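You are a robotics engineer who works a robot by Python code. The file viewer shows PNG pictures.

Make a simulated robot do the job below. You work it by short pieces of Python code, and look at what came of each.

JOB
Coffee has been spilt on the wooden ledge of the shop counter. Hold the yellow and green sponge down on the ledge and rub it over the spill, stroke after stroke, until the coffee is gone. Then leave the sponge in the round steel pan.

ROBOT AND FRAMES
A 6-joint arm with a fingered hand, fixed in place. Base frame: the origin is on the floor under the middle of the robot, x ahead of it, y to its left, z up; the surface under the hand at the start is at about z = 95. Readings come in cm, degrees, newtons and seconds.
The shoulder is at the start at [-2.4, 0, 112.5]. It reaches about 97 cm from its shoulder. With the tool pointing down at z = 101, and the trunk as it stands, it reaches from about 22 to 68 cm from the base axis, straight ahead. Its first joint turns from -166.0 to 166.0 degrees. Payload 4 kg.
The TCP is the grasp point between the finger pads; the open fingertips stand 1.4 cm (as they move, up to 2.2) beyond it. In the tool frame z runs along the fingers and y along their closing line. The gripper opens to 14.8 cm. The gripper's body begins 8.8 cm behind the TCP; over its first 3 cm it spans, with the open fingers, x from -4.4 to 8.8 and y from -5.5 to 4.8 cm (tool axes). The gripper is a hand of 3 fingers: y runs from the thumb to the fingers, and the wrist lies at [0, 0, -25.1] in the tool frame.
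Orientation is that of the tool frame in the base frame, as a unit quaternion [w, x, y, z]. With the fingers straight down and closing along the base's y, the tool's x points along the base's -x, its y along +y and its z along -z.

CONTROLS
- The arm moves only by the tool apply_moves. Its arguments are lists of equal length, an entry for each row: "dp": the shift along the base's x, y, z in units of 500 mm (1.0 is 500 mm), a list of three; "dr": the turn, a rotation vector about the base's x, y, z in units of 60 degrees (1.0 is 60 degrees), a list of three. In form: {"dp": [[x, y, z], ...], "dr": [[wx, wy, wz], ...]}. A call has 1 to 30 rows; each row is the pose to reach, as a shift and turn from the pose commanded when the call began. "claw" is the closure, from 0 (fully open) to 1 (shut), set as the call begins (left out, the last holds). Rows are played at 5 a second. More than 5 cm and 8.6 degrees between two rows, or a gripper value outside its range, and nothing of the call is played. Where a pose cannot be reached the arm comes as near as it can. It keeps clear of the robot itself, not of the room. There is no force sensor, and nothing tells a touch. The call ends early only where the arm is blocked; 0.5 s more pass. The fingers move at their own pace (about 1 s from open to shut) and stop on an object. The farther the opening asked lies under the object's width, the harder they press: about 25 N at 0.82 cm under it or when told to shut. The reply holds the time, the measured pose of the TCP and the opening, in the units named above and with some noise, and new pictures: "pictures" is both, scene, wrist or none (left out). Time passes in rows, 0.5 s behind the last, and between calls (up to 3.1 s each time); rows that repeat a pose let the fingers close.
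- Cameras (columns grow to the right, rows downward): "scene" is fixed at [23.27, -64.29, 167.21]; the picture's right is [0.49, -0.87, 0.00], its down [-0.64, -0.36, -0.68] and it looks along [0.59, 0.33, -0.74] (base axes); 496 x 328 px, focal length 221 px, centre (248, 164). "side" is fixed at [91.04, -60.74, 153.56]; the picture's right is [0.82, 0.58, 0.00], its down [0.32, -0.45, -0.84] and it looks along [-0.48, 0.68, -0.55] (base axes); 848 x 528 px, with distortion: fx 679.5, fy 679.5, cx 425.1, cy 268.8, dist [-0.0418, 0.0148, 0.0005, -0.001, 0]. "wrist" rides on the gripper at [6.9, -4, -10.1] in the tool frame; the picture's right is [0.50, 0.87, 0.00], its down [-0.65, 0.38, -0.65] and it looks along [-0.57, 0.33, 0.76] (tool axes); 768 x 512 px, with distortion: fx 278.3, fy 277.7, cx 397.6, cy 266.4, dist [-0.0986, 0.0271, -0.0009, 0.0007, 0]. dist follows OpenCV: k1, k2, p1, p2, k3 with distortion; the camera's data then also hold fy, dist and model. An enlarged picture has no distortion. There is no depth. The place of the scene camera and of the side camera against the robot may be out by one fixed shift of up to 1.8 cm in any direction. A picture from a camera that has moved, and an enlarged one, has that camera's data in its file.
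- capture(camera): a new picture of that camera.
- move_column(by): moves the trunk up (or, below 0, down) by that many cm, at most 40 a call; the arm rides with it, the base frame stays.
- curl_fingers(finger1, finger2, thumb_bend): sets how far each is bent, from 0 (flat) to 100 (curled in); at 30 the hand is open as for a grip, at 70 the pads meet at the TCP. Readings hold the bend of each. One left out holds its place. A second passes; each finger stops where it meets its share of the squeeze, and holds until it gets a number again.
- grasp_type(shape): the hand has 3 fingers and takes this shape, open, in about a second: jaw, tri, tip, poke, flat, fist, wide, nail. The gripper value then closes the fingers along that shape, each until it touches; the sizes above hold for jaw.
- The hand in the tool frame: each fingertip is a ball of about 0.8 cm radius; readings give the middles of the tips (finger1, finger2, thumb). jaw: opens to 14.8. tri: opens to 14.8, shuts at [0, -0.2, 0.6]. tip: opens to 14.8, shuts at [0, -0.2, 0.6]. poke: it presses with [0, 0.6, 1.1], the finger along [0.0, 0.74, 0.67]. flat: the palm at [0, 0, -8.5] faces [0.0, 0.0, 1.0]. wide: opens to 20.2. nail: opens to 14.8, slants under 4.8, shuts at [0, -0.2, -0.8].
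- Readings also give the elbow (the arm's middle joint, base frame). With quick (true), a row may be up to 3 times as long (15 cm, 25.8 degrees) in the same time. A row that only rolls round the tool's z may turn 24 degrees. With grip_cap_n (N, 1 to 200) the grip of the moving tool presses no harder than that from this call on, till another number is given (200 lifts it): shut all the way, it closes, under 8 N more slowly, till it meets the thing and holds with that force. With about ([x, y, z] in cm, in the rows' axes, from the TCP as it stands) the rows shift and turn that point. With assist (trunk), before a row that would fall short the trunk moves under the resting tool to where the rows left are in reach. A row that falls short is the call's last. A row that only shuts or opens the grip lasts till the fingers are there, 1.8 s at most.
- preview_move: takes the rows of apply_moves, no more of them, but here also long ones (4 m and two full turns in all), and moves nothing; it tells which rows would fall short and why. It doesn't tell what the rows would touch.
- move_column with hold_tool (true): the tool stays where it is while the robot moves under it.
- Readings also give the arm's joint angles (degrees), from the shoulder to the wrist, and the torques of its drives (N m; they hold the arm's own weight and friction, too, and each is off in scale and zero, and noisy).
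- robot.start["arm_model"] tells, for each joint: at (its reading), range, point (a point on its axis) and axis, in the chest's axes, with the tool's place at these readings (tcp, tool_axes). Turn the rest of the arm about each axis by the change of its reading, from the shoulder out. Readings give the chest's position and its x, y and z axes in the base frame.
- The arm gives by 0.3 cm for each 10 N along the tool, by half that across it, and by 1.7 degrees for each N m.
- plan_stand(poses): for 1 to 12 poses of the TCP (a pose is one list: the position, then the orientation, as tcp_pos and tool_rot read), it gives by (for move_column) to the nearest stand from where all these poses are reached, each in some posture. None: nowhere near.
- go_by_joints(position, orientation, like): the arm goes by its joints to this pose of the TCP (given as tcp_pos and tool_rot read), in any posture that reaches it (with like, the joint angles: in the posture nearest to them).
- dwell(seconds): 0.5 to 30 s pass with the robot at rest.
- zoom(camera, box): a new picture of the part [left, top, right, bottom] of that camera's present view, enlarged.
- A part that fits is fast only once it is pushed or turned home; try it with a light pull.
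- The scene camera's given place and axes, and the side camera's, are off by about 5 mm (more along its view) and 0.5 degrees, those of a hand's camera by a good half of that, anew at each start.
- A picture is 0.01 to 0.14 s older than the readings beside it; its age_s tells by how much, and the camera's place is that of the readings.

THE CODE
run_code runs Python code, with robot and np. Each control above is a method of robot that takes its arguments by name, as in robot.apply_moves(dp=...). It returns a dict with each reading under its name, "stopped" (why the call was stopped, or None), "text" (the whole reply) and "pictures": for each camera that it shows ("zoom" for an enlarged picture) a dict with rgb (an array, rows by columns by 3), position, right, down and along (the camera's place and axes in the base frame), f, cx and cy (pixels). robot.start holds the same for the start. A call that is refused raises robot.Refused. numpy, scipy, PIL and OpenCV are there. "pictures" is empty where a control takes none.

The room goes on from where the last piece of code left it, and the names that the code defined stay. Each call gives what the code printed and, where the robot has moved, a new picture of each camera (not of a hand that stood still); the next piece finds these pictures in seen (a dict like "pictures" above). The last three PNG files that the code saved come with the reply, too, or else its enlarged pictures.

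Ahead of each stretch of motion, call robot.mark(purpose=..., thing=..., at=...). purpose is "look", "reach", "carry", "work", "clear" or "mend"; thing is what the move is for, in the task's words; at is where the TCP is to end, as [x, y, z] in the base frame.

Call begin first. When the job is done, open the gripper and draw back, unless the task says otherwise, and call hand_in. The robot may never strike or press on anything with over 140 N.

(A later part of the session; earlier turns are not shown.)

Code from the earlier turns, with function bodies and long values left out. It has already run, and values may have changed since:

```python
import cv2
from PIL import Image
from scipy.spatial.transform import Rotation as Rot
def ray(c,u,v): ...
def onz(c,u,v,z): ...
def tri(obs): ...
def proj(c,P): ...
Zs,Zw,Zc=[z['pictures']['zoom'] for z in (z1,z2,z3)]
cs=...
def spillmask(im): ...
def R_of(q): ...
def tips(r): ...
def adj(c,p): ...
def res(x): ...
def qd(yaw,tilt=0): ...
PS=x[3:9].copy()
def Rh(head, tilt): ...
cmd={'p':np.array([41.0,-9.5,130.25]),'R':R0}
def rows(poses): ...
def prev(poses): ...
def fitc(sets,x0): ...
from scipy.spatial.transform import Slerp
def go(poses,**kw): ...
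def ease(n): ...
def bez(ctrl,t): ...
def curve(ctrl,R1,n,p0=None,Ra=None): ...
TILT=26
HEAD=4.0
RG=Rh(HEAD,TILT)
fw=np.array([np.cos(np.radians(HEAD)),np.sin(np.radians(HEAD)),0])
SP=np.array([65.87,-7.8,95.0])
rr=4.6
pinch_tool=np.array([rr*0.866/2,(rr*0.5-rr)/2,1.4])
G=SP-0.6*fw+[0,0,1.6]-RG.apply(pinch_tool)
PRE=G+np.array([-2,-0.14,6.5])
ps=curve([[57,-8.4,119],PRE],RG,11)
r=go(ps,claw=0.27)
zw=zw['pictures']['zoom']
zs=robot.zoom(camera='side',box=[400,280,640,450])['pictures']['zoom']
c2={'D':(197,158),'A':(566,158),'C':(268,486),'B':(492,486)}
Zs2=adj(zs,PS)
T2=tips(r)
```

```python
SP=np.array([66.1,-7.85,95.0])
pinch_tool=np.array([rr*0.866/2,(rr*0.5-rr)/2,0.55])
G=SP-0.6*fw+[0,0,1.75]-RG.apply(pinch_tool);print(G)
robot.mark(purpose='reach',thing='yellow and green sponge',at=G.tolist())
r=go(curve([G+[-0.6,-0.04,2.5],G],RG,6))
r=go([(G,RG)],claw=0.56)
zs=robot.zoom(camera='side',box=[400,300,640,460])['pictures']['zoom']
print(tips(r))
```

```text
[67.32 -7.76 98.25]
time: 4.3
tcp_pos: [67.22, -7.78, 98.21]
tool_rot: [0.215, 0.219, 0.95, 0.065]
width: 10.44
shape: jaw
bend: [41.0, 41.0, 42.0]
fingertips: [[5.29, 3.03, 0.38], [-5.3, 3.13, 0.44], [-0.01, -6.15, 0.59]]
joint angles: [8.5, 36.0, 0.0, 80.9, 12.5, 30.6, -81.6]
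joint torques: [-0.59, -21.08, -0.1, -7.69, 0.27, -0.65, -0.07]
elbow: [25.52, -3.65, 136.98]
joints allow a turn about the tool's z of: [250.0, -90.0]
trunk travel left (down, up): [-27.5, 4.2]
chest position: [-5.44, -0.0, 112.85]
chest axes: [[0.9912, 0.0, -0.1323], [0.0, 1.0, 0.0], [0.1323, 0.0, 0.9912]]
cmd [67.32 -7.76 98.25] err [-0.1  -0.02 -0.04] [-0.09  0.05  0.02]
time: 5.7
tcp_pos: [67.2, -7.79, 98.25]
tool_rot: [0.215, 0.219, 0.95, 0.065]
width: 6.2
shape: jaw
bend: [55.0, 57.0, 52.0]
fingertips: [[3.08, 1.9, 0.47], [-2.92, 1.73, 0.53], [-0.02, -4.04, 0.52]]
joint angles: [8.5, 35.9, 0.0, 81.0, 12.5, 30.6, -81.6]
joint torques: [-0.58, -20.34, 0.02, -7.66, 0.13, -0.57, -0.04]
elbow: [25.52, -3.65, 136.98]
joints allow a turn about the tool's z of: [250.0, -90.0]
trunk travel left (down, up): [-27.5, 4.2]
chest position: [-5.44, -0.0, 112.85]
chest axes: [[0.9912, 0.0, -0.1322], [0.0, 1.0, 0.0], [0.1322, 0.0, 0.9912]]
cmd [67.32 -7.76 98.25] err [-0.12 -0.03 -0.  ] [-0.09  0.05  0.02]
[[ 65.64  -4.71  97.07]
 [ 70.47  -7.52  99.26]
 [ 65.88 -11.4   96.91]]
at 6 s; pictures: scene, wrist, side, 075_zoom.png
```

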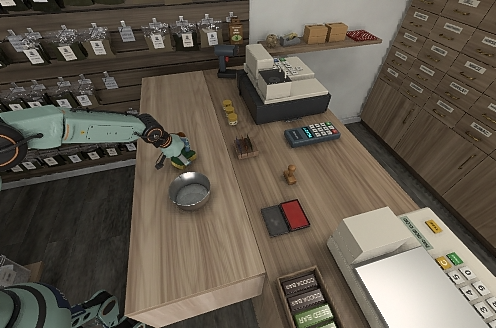

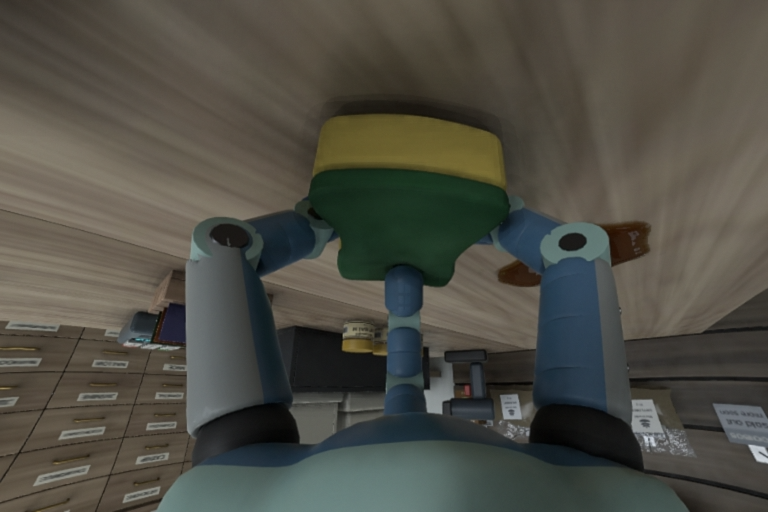

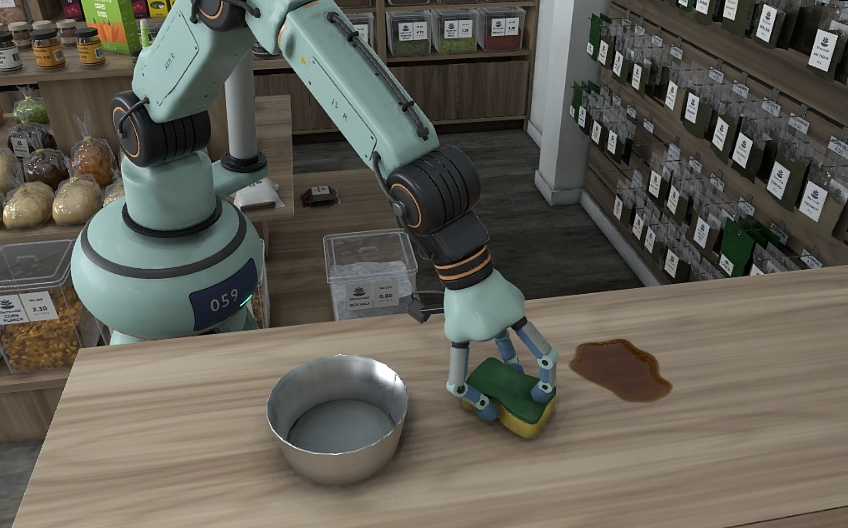

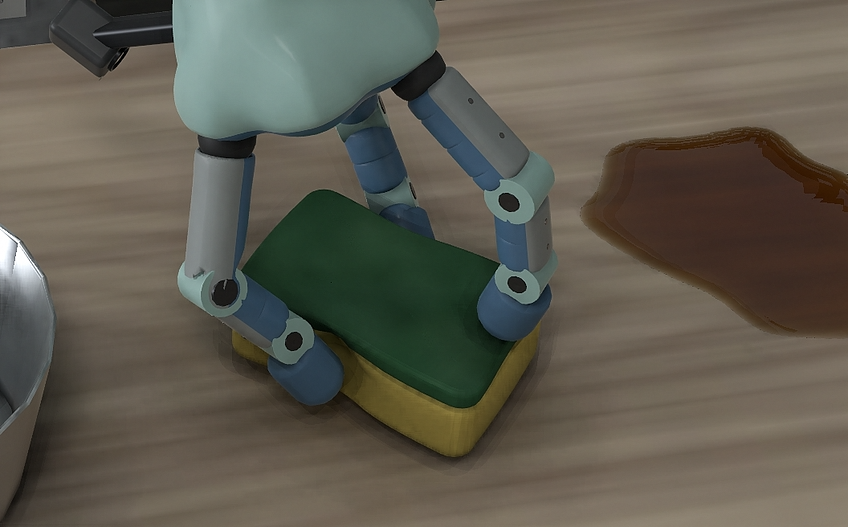

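```python
zw2=robot.zoom(camera='wrist',box=[260,90,560,300])['pictures']['zoom']
zc2=robot.zoom(camera='scene',box=[145,130,220,180])['pictures']['zoom']
zs3=robot.zoom(camera='side',box=[435,345,580,445])['pictures']['zoom']
print(zw2['position'])
```

```text
[ 55.47  -8.53 103.88]
at 6 s; pictures: 077_zoom.png, 078_zoom.png, 079_zoom.png
```

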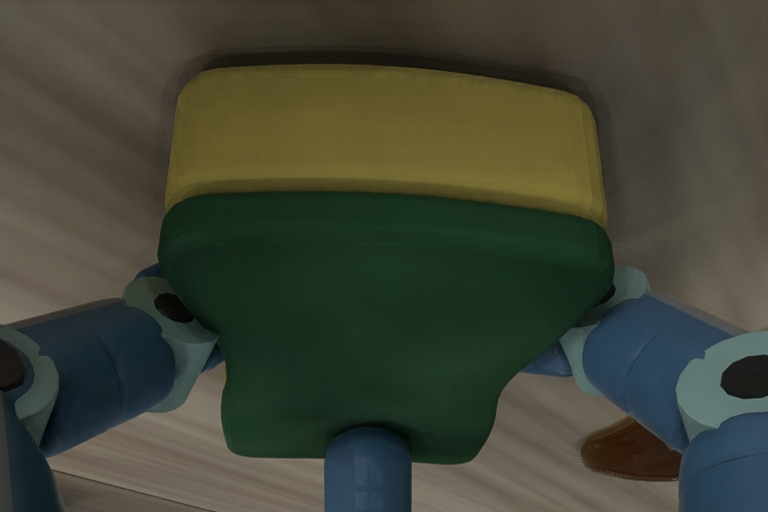

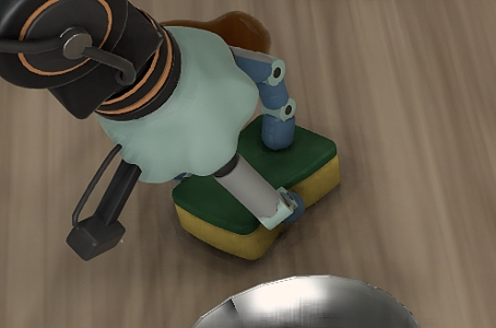

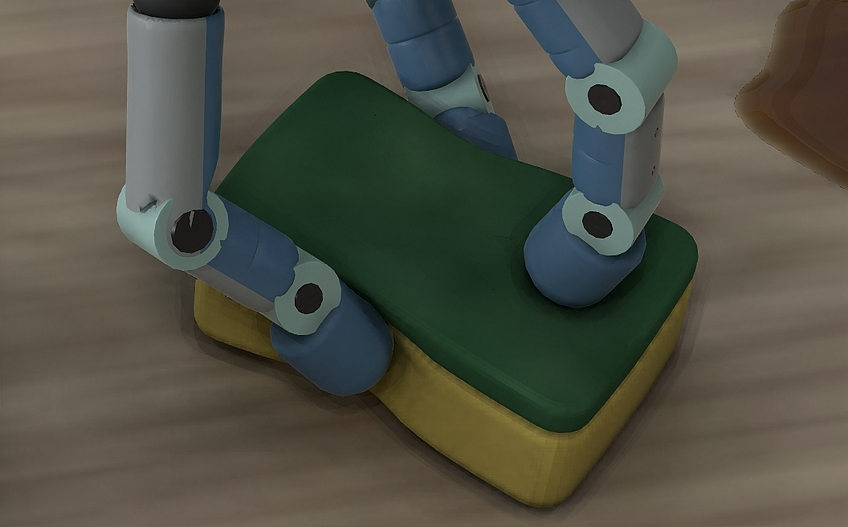

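```python
print('near bottom',onz(zw2,185,68,95.1),onz(zw2,595,95,95.1))
A=adj(zs3,PS);print('far bottom',onz(A,545,515,95),'near',onz(A,190,335,95),'far top',onz(A,560,440,97.6),onz(A,705,240,97.8),onz(A,333,62,97.9))
def topview(c,xr=(58,90),yr=(-12,22),z=95.0,sc=22):
    xs=np.arange(xr[1],xr[0],-1/sc);ys=np.arange(yr[1],yr[0],-1/sc)
    X,Y=np.meshgrid(xs,ys,indexing='ij')
    uv=proj(c,np.stack([X.ravel(),Y.ravel(),np.full(X.size,z)],1)).reshape(X.shape+(2,)).astype(np.float32)
    im=cv2.remap(c['rgb'],uv[...,0],uv[...,1],cv2.INTER_LINEAR)
    im=np.clip(im.astype(float)*1.4,0,255).astype(np.uint8)
    for xx in range(int(np.ceil(xr[0]/5)*5),xr[1],5):
        v=int((xr[1]-xx)*sc);cv2.line(im,(0,v),(14,v),(0,0,255),1);cv2.putText(im,f'x{xx}',(16,v+4),0,0.4,(0,0,255),1)
        for yy in range(int(np.ceil(yr[0]/5)*5),yr[1],5):
            cv2.drawMarker(im,(int((yr[1]-yy)*sc),v),(0,0,255),cv2.MARKER_CROSS,5,1)
    for yy in range(int(np.ceil(yr[0]/5)*5),yr[1],5):
        u=int((yr[1]-yy)*sc);cv2.putText(im,f'y{yy}',(u-8,12),0,0.4,(0,0,255),1)
    return im
BOXS=[480,290,760,464]
ref_s=robot.zoom(camera='side',box=BOXS)['pictures']['zoom']
Image.fromarray(topview(adj(ref_s,PS))).save('top.png')
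```

```text
near bottom [ 62.3  -10.59  95.1 ] [62.3  -4.27 95.1 ]
far bottom [ 70.99 -10.67  95.  ] near [ 62.07 -10.56  95.  ] far top [ 71.22 -10.93  97.6 ] [71.15 -4.05 97.8 ] [61.54 -3.74 97.9 ]
at 6 s; pictures: top.png
```

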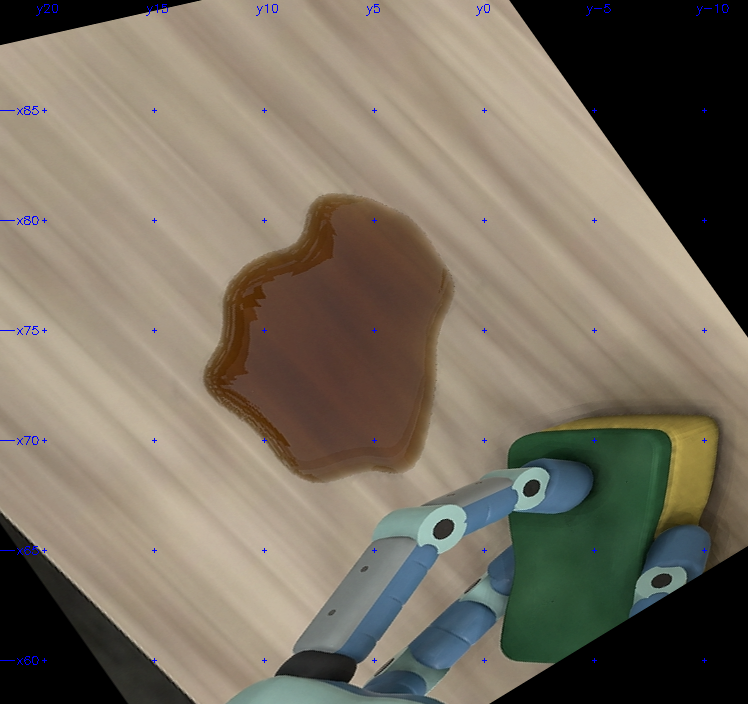

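```python
OFF=np.array([0.7,-0.35])  # TCP minus sponge middle
def P(xs,ys,z): return np.array([xs+OFF[0],ys+OFF[1],z])
ZG=G[2];ZW=ZG-0.45
print(prev([(P(77.7,yy,ZW),RG) for yy in (-2,2,6,10,12,14)])['text'])
S1=P(71.8,-2.3,ZW)
robot.mark(purpose='carry',thing='yellow and green sponge, to the edge of the coffee spill',at=S1.tolist())
r=go(curve([G+[0.3,0.3,3.0],S1+[-0.2,-0.2,3.2],S1],RG,8))
zs3=robot.zoom(camera='side',box=[470,320,690,457])['pictures']['zoom']
zw2=robot.zoom(camera='wrist',box=[260,90,560,300])['pictures']['zoom']
print(tips(r))
```

```text
every row is in reach
fingertips at the last pose, as now bent (base frame): [[77.2, 16.3, 96.7], [80.5, 13.8, 98.4], [77.2, 10.7, 96.5]]
time: 8.5
tcp_pos: [72.44, -2.59, 97.99]
tool_rot: [0.217, 0.218, 0.949, 0.065]
width: 4.89
shape: jaw
bend: [56.0, 60.0, 56.0]
fingertips: [[2.75, 1.95, 0.74], [-2.26, 1.32, 0.54], [-0.04, -3.49, 0.59]]
joint angles: [3.1, 43.5, 0.0, 66.6, 5.6, 36.5, -70.8]
joint torques: [-0.64, -20.95, -0.1, -7.26, 0.25, -0.58, -0.06]
elbow: [29.21, -1.31, 132.99]
joints allow a turn about the tool's z of: [240.0, -100.0]
trunk travel left (down, up): [-27.5, 4.2]
chest position: [-5.48, -0.0, 112.85]
chest axes: [[0.9913, 0.0, -0.1319], [0.0, 1.0, 0.0], [0.1319, 0.0, 0.9913]]
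cmd [72.5  -2.65 97.8 ] err [-0.06  0.06  0.19] [-0.16 -0.2   0.09]
[[71.29  0.4  96.7 ]
 [75.02 -2.39 98.66]
 [71.39 -5.72 96.71]]
at 9 s; pictures: scene, wrist, side, 083_zoom.png, 084_zoom.png
```

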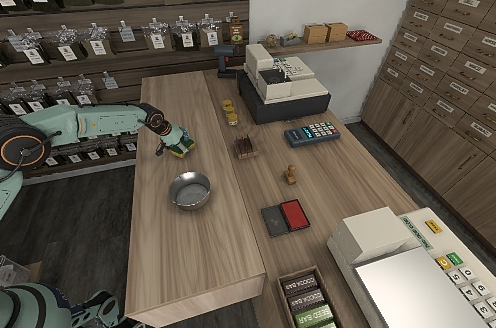

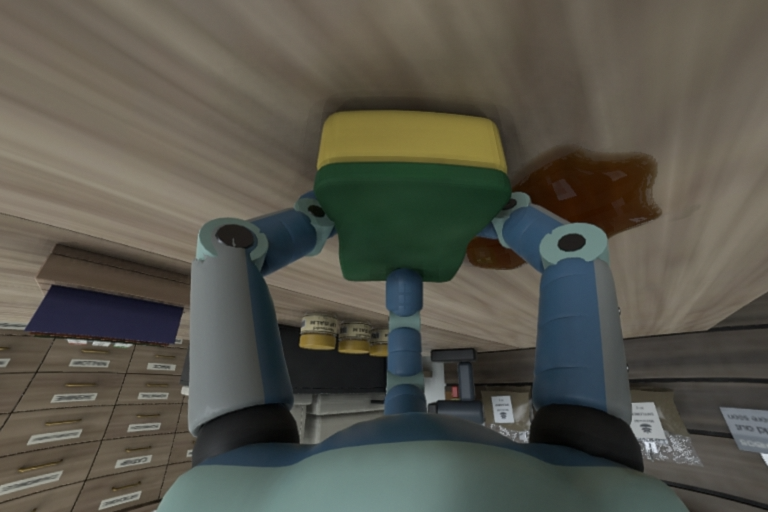

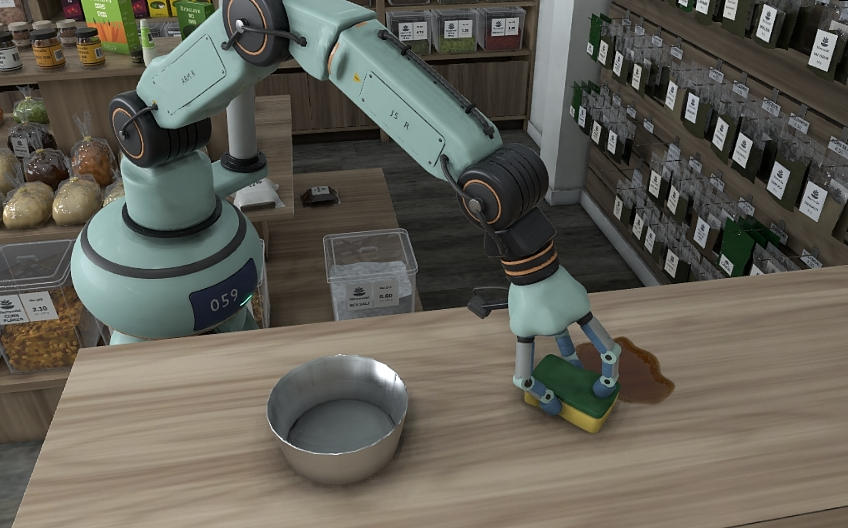

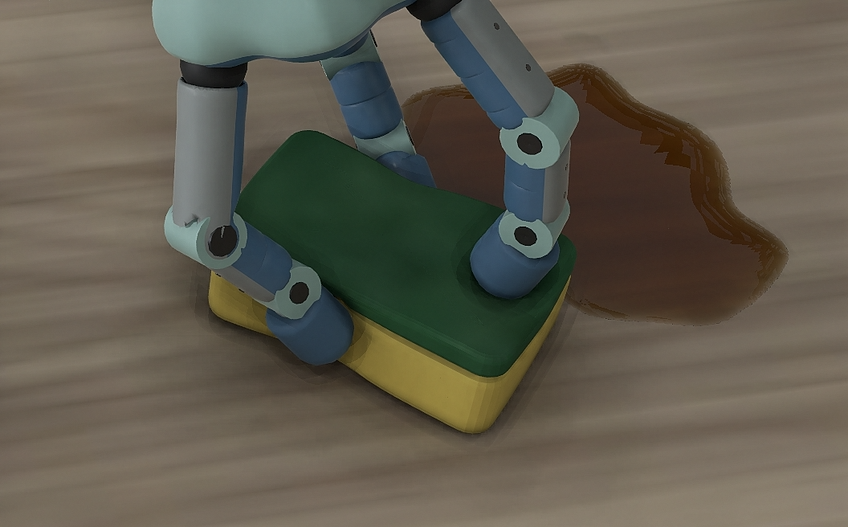

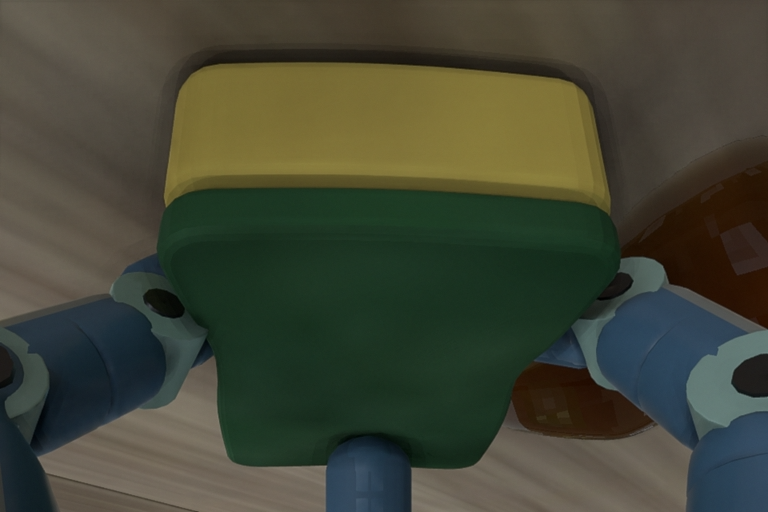

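```python
def line(p1,n,R=None,p0=None):
    p0=cmd['p'] if p0 is None else p0
    return [(p0+(np.array(p1)-p0)*t,RG if R is None else R) for t in ease(n)]
def look():
    z=robot.zoom(camera='side',box=BOXS)['pictures']['zoom']
    Image.fromarray(z['rgb']).save('side_z.png')
    Image.fromarray(topview(adj(z,PS))).save('top.png');return z
E1=P(71.8,14.5,ZW)
robot.mark(purpose='work',thing='rub the sponge over the coffee spill',at=E1.tolist())
r=go(line(E1,11))
z=look();print(tips(r))
```

```text
time: 11.1
tcp_pos: [72.25, 14.03, 97.88]
tool_rot: [0.217, 0.219, 0.949, 0.065]
width: 4.88
shape: jaw
bend: [56.0, 60.0, 55.0]
fingertips: [[2.73, 1.92, 0.69], [-2.43, 1.31, 0.47], [-0.01, -3.53, 0.65]]
joint angles: [-12.1, 46.0, 0.0, 62.1, -8.3, 38.8, -47.0]
joint torques: [-2.45, -20.63, -0.21, -7.57, 0.41, -0.41, -0.06]
elbow: [29.5, 6.09, 131.56]
joints allow a turn about the tool's z of: [220.0, -120.0]
trunk travel left (down, up): [-27.5, 4.2]
chest position: [-5.47, -0.02, 112.85]
chest axes: [[0.9913, 0.0, -0.132], [0.0, 1.0, 0.0001], [0.132, -0.0001, 0.9913]]
cmd [72.5  14.15 97.8 ] err [-0.25 -0.12  0.08] [-0.13 -0.2  -0.02]
[[71.09 16.98 96.63]
 [74.93 14.14 98.68]
 [71.18 10.88 96.53]]
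at 11 s; pictures: scene, wrist, side, side_z.png, top.png
```

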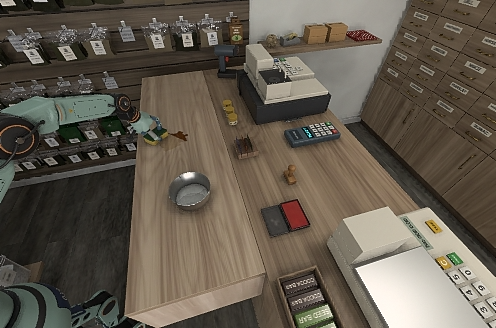

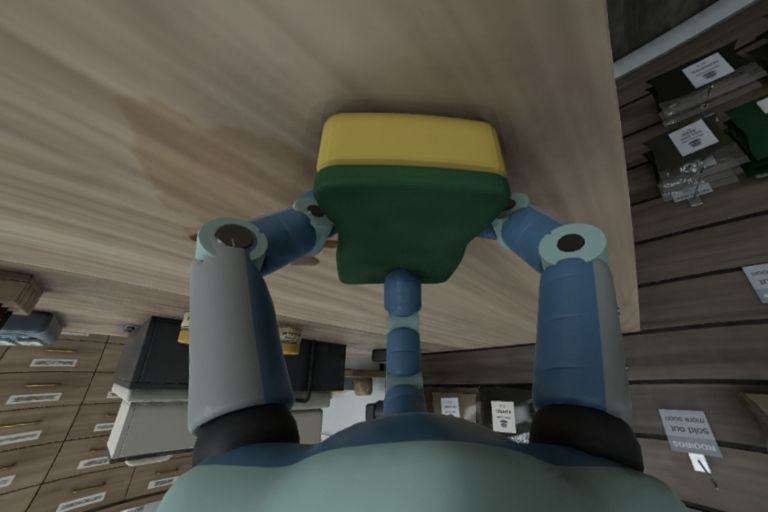

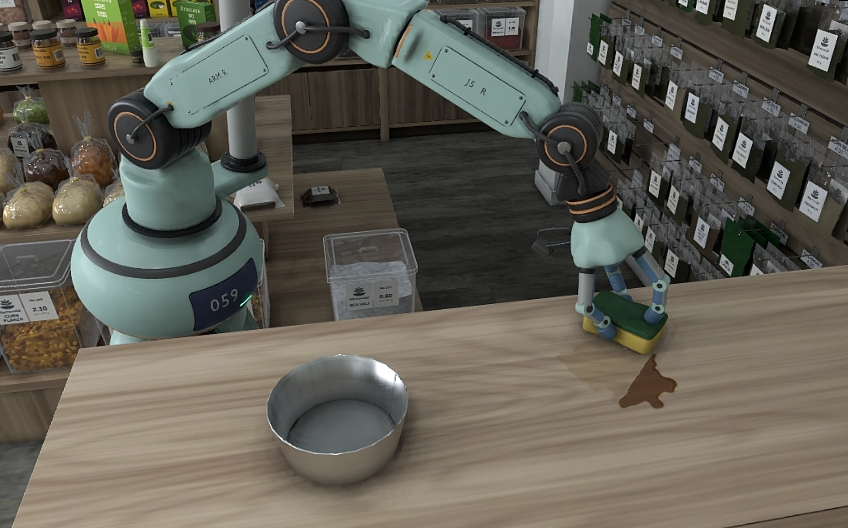

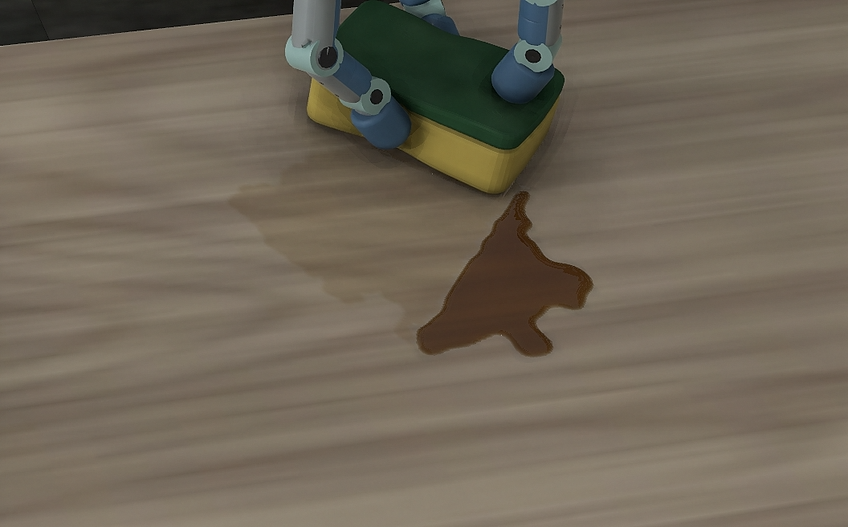

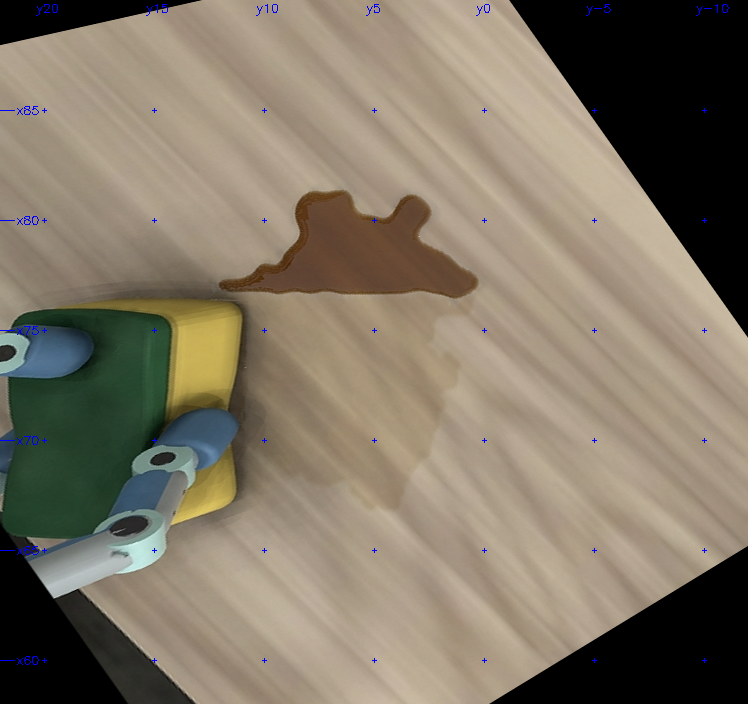

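```python
from scipy.interpolate import splprep,splev
def poly(pts,z,step=2.0,rad=1.5):
    # smooth polyline of sponge-middle points, starting from the commanded pose
    Q=[cmd['p']]+[P(a,b,z) for a,b in pts]
    dense=[Q[0]]
    for i in range(1,len(Q)):
        if i<len(Q)-1:
            a,b,c=Q[i-1],Q[i],Q[i+1]
            ra=min(rad,np.linalg.norm(b-a)/2);rc=min(rad,np.linalg.norm(c-b)/2)
            s0=b+(a-b)/np.linalg.norm(a-b)*ra;s1=b+(c-b)/np.linalg.norm(c-b)*rc
            dense+=[bez([s0,b,s1],t) for t in np.linspace(0,1,8)]
        else: dense.append(Q[i])
    D=np.array(dense);L=np.r_[0,np.cumsum(np.linalg.norm(np.diff(D,axis=0),axis=1))]
    n=int(np.ceil(L[-1]/step))+1
    w=np.ones(n);w[0]=w[-1]=0.5
    ss=np.cumsum(w)/w.sum()*L[-1]
    return [(np.array([np.interp(u,L,D[:,k]) for k in range(3)]),RG) for u in ss]
ZW=ZG-0.6
ps=poly([(77.4,13.3),(78.2,8),(78.2,-2.2),(71.0,-2.2),(71.0,15.5)],ZW,step=1.9)
print(len(ps),prev(ps)['text'])
robot.mark(purpose='work',thing='rub the sponge over the coffee spill',at=ps[-1][0].tolist())
r=go(ps)
z=look();print(tips(r))
```

```text
25 every row is in reach
fingertips at the last pose, as now bent (base frame): [[70.4, 18.1, 96.4], [74.2, 15.3, 98.4], [70.4, 11.9, 96.3]]
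time: 16.4
tcp_pos: [71.34, 15.02, 97.76]
tool_rot: [0.217, 0.219, 0.949, 0.065]
width: 4.72
shape: jaw
bend: [56.0, 60.0, 56.0]
fingertips: [[2.69, 2.02, 0.73], [-2.43, 1.31, 0.47], [0.01, -3.45, 0.73]]
joint angles: [-13.2, 44.8, 0.0, 64.7, -9.5, 37.7, -45.1]
joint torques: [-3.04, -20.68, -0.03, -6.71, 0.45, -0.45, -0.04]
elbow: [28.89, 6.51, 132.71]
joints allow a turn about the tool's z of: [210.0, -120.0]
trunk travel left (down, up): [-27.5, 4.2]
chest position: [-5.47, -0.02, 112.85]
chest axes: [[0.9913, 0.0, -0.132], [0.0, 1.0, 0.0002], [0.132, -0.0002, 0.9913]]
cmd [71.7  15.15 97.65] err [-0.36 -0.13  0.11] [-0.13 -0.2  -0.02]
[[70.27 18.04 96.51]
 [74.02 15.13 98.56]
 [70.32 11.96 96.35]]
at 16 s; pictures: scene, wrist, side, side_z.png, top.png
```

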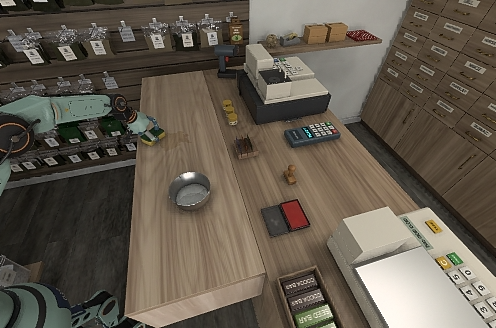

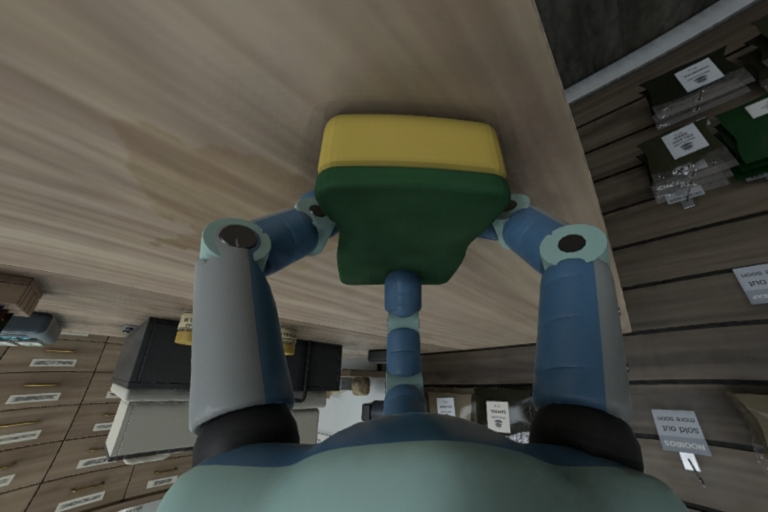

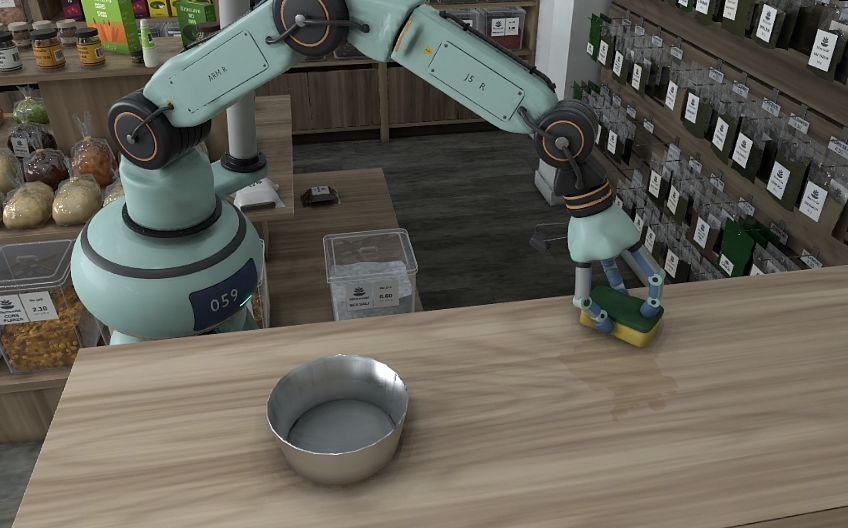

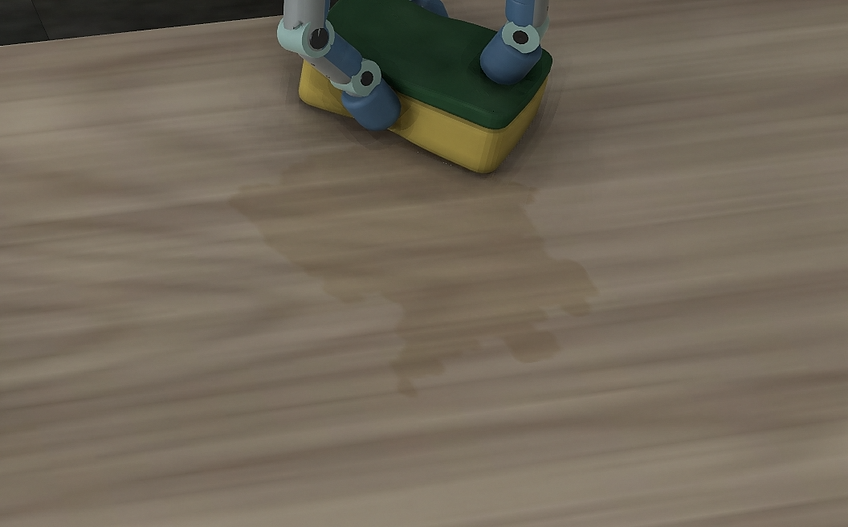

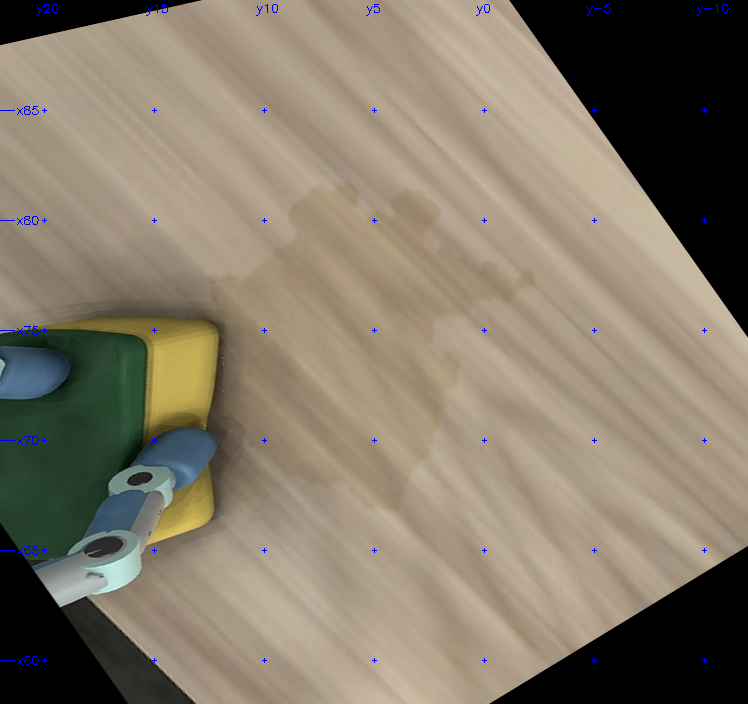

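```python
def rect(c,xr=(58,90),yr=(-12,22),z=95.0,sc=22):
    xs=np.arange(xr[1],xr[0],-1/sc);ys=np.arange(yr[1],yr[0],-1/sc)
    X,Y=np.meshgrid(xs,ys,indexing='ij')
    uv=proj(c,np.stack([X.ravel(),Y.ravel(),np.full(X.size,z)],1)).reshape(X.shape+(2,)).astype(np.float32)
    return cv2.remap(c['rgb'],uv[...,0],uv[...,1],cv2.INTER_LINEAR).astype(np.float32)
def tint(z):
    im=cv2.GaussianBlur(rect(adj(z,PS)),(0,0),2)+1
    R_,G_,B_=np.log(im[...,0]),np.log(im[...,1]),np.log(im[...,2])
    return (G_-B_)
spots=[(71,5),(69,5),(74,8),(74,4),(78,6),(80.5,3),(80.5,7.5),(77.3,0),(71,10),(84,5),(72,-3),(64,5)]
def report(z,name='tint.png'):
    t=tint(z)
    print([(p,round(float(t[int((90-p[0])*22)-6:int((90-p[0])*22)+6,int((22-p[1])*22)-6:int((22-p[1])*22)+6].mean()),3)) for p in spots])
    Image.fromarray(np.clip((t-0.1)/0.25*255,0,255).astype(np.uint8)).save(name)
report(z)
hist=[z]
import glob;print(sorted(glob.glob('*.png'))[-20:])
```

```text
[((71, 5), 0.189), ((69, 5), 0.196), ((74, 8), 0.195), ((74, 4), 0.181), ((78, 6), 0.185), ((80.5, 3), 0.19), ((80.5, 7.5), 0.198), ((77.3, 0), 0.202), ((71, 10), 0.196), ((84, 5), 0.13), ((72, -3), 0.129), ((64, 5), 0.145)]
['fa.png', 'fb.png', 'fc.png', 'side_z.png', 'tint.png', 'top.png']
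at 16 s; pictures: tint.png
```

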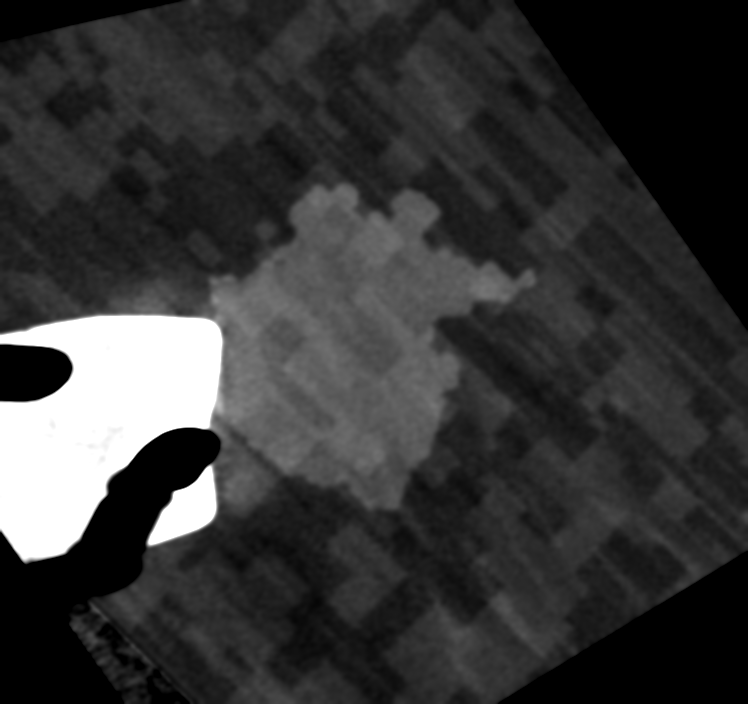

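```python
ZW=ZG-0.8
ps=poly([(77.4,13.8),(78.3,8),(78.3,-3.8),(70.8,-3.0),(70.8,16.5)],ZW,step=2.0)
print(len(ps),prev(ps)['text'])
robot.mark(purpose='work',thing='rub the sponge over the coffee film',at=ps[-1][0].tolist())
r=go(ps)
z=look();print(tips(r));report(z);hist.append(z)
```

```text
26 every row is in reach
fingertips at the last pose, as now bent (base frame): [[70.2, 19.2, 96.2], [74.0, 16.3, 98.2], [70.3, 13.0, 96.0]]
time: 21.9
tcp_pos: [71.43, 15.89, 97.72]
tool_rot: [0.217, 0.219, 0.949, 0.063]
width: 4.71
shape: jaw
bend: [57.0, 60.0, 56.0]
fingertips: [[2.6, 1.94, 0.55], [-2.42, 1.36, 0.45], [0.01, -3.45, 0.73]]
joint angles: [-14.0, 45.2, 0.0, 64.1, -10.3, 37.9, -43.8]
joint torques: [-4.29, -18.59, -0.05, -6.17, 0.59, -0.4, 0.0]
elbow: [29.01, 6.99, 132.04]
joints allow a turn about the tool's z of: [210.0, -130.0]
trunk travel left (down, up): [-27.5, 4.2]
chest position: [-5.48, -0.02, 112.85]
chest axes: [[0.9913, 0.0, -0.1319], [0.0001, 1.0, 0.0002], [0.1319, -0.0002, 0.9913]]
cmd [71.5  16.15 97.45] err [-0.07 -0.26  0.27] [-0.35 -0.15 -0.07]
[[70.32 18.79 96.64]
 [74.12 16.05 98.54]
 [70.4  12.82 96.32]]
[((71, 5), 0.174), ((69, 5), 0.183), ((74, 8), 0.182), ((74, 4), 0.169), ((78, 6), 0.165), ((80.5, 3), 0.178), ((80.5, 7.5), 0.184), ((77.3, 0), 0.191), ((71, 10), 0.184), ((84, 5), 0.128), ((72, -3), 0.126), ((64, 5), 0.144)]
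at 22 s; pictures: scene, wrist, side, side_z.png, top.png, tint.png
```

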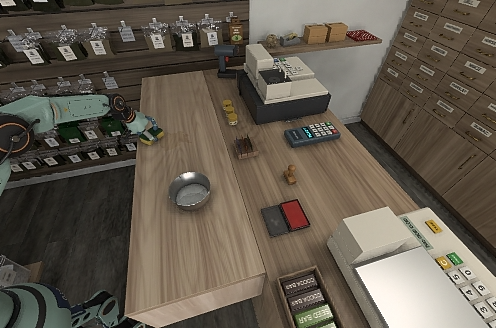

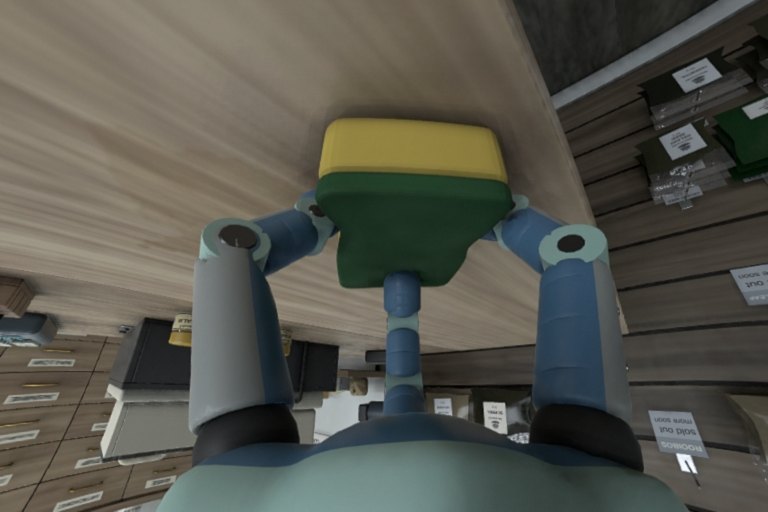

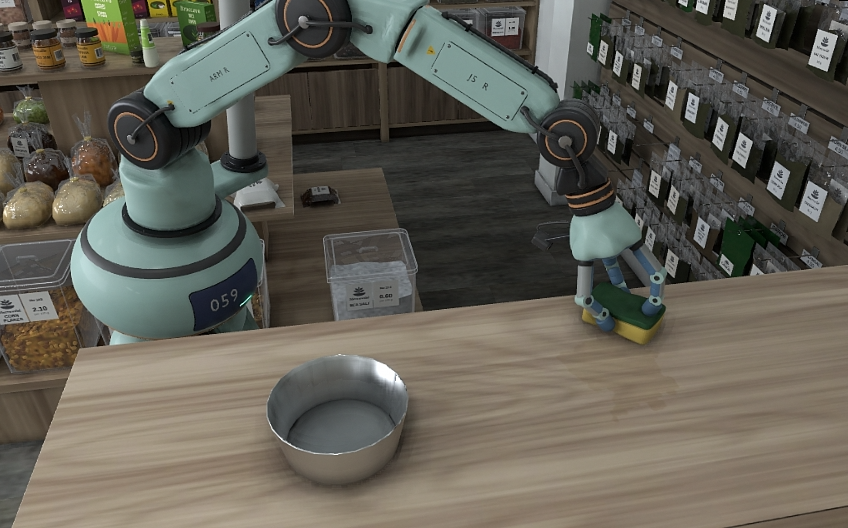

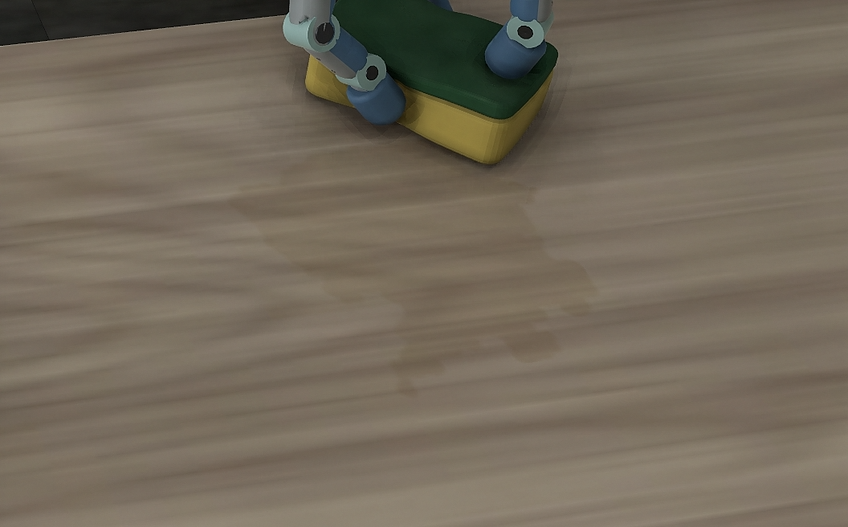

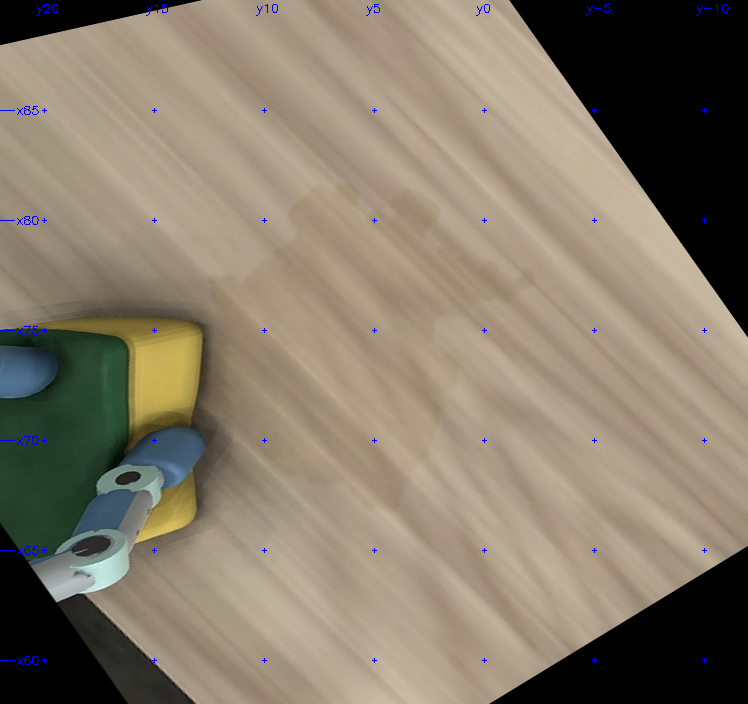

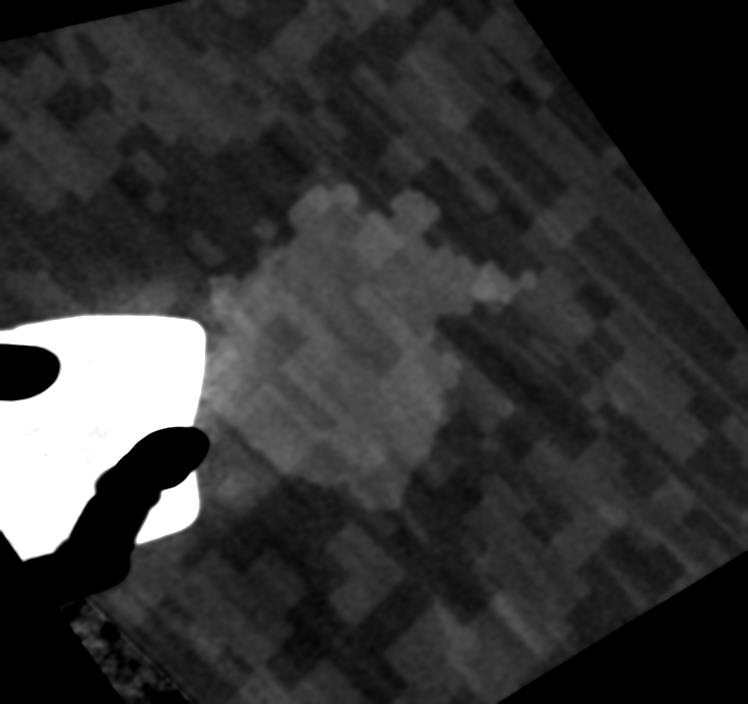

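```python
for i in range(2):
    ps=poly([(77.4,13.8),(78.3,8),(78.3,-3.8),(70.8,-3.0),(70.8,16.5)],ZW,step=2.0)
    robot.mark(purpose='work',thing='rub the sponge over the coffee film',at=ps[-1][0].tolist())
    r=go(ps)
    if r['stopped']: break
    z=look();print(tips(r));report(z);hist.append(z)
```

```text
time: 27.7
tcp_pos: [71.21, 15.99, 97.69]
tool_rot: [0.217, 0.219, 0.949, 0.063]
width: 4.74
shape: jaw
bend: [57.0, 59.0, 56.0]
fingertips: [[2.6, 1.94, 0.55], [-2.47, 1.29, 0.65], [0.01, -3.45, 0.73]]
joint angles: [-14.1, 45.1, 0.0, 64.3, -10.4, 37.8, -43.7]
joint torques: [-3.81, -18.89, -0.1, -6.41, 0.58, -0.41, -0.03]
elbow: [28.8, 7.29, 132.24]
joints allow a turn about the tool's z of: [210.0, -130.0]
trunk travel left (down, up): [-27.5, 4.2]
chest position: [-5.49, -0.04, 112.85]
chest axes: [[0.9913, 0.0, -0.1318], [0.0, 1.0, 0.0003], [0.1318, -0.0003, 0.9913]]
cmd [71.5  16.15 97.45] err [-0.29 -0.16  0.24] [-0.35 -0.15 -0.07]
[[70.1  18.89 96.61]
 [74.   16.07 98.33]
 [70.18 12.92 96.29]]
[((71, 5), 0.161), ((69, 5), 0.17), ((74, 8), 0.168), ((74, 4), 0.152), ((78, 6), 0.157), ((80.5, 3), 0.159), ((80.5, 7.5), 0.166), ((77.3, 0), 0.177), ((71, 10), 0.173), ((84, 5), 0.129), ((72, -3), 0.125), ((64, 5), 0.141)]
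time: 33.5
tcp_pos: [71.25, 15.88, 97.67]
tool_rot: [0.217, 0.219, 0.949, 0.063]
width: 4.71
shape: jaw
bend: [57.0, 59.0, 56.0]
fingertips: [[2.6, 1.94, 0.55], [-2.47, 1.29, 0.65], [0.01, -3.45, 0.73]]
joint angles: [-14.2, 45.0, 0.0, 64.6, -10.5, 37.7, -43.5]
joint torques: [-3.6, -18.96, -0.3, -5.98, 0.71, -0.36, -0.04]
elbow: [28.6, 7.24, 132.54]
joints allow a turn about the tool's z of: [210.0, -130.0]
trunk travel left (down, up): [-27.5, 4.2]
chest position: [-5.48, -0.05, 112.85]
chest axes: [[0.9913, 0.0001, -0.1318], [0.0, 1.0, 0.0005], [0.1318, -0.0005, 0.9913]]
cmd [71.5  16.15 97.45] err [-0.25 -0.27  0.22] [-0.35 -0.15 -0.07]
[[70.14 18.78 96.59]
 [74.04 15.96 98.31]
 [70.22 12.81 96.27]]
[((71, 5), 0.152), ((69, 5), 0.166), ((74, 8), 0.156), ((74, 4), 0.144), ((78, 6), 0.144), ((80.5, 3), 0.15), ((80.5, 7.5), 0.153), ((77.3, 0), 0.164), ((71, 10), 0.165), ((84, 5), 0.129), ((72, -3), 0.127), ((64, 5), 0.143)]
at 33 s; pictures: scene, wrist, side, side_z.png, top.png, tint.png
```

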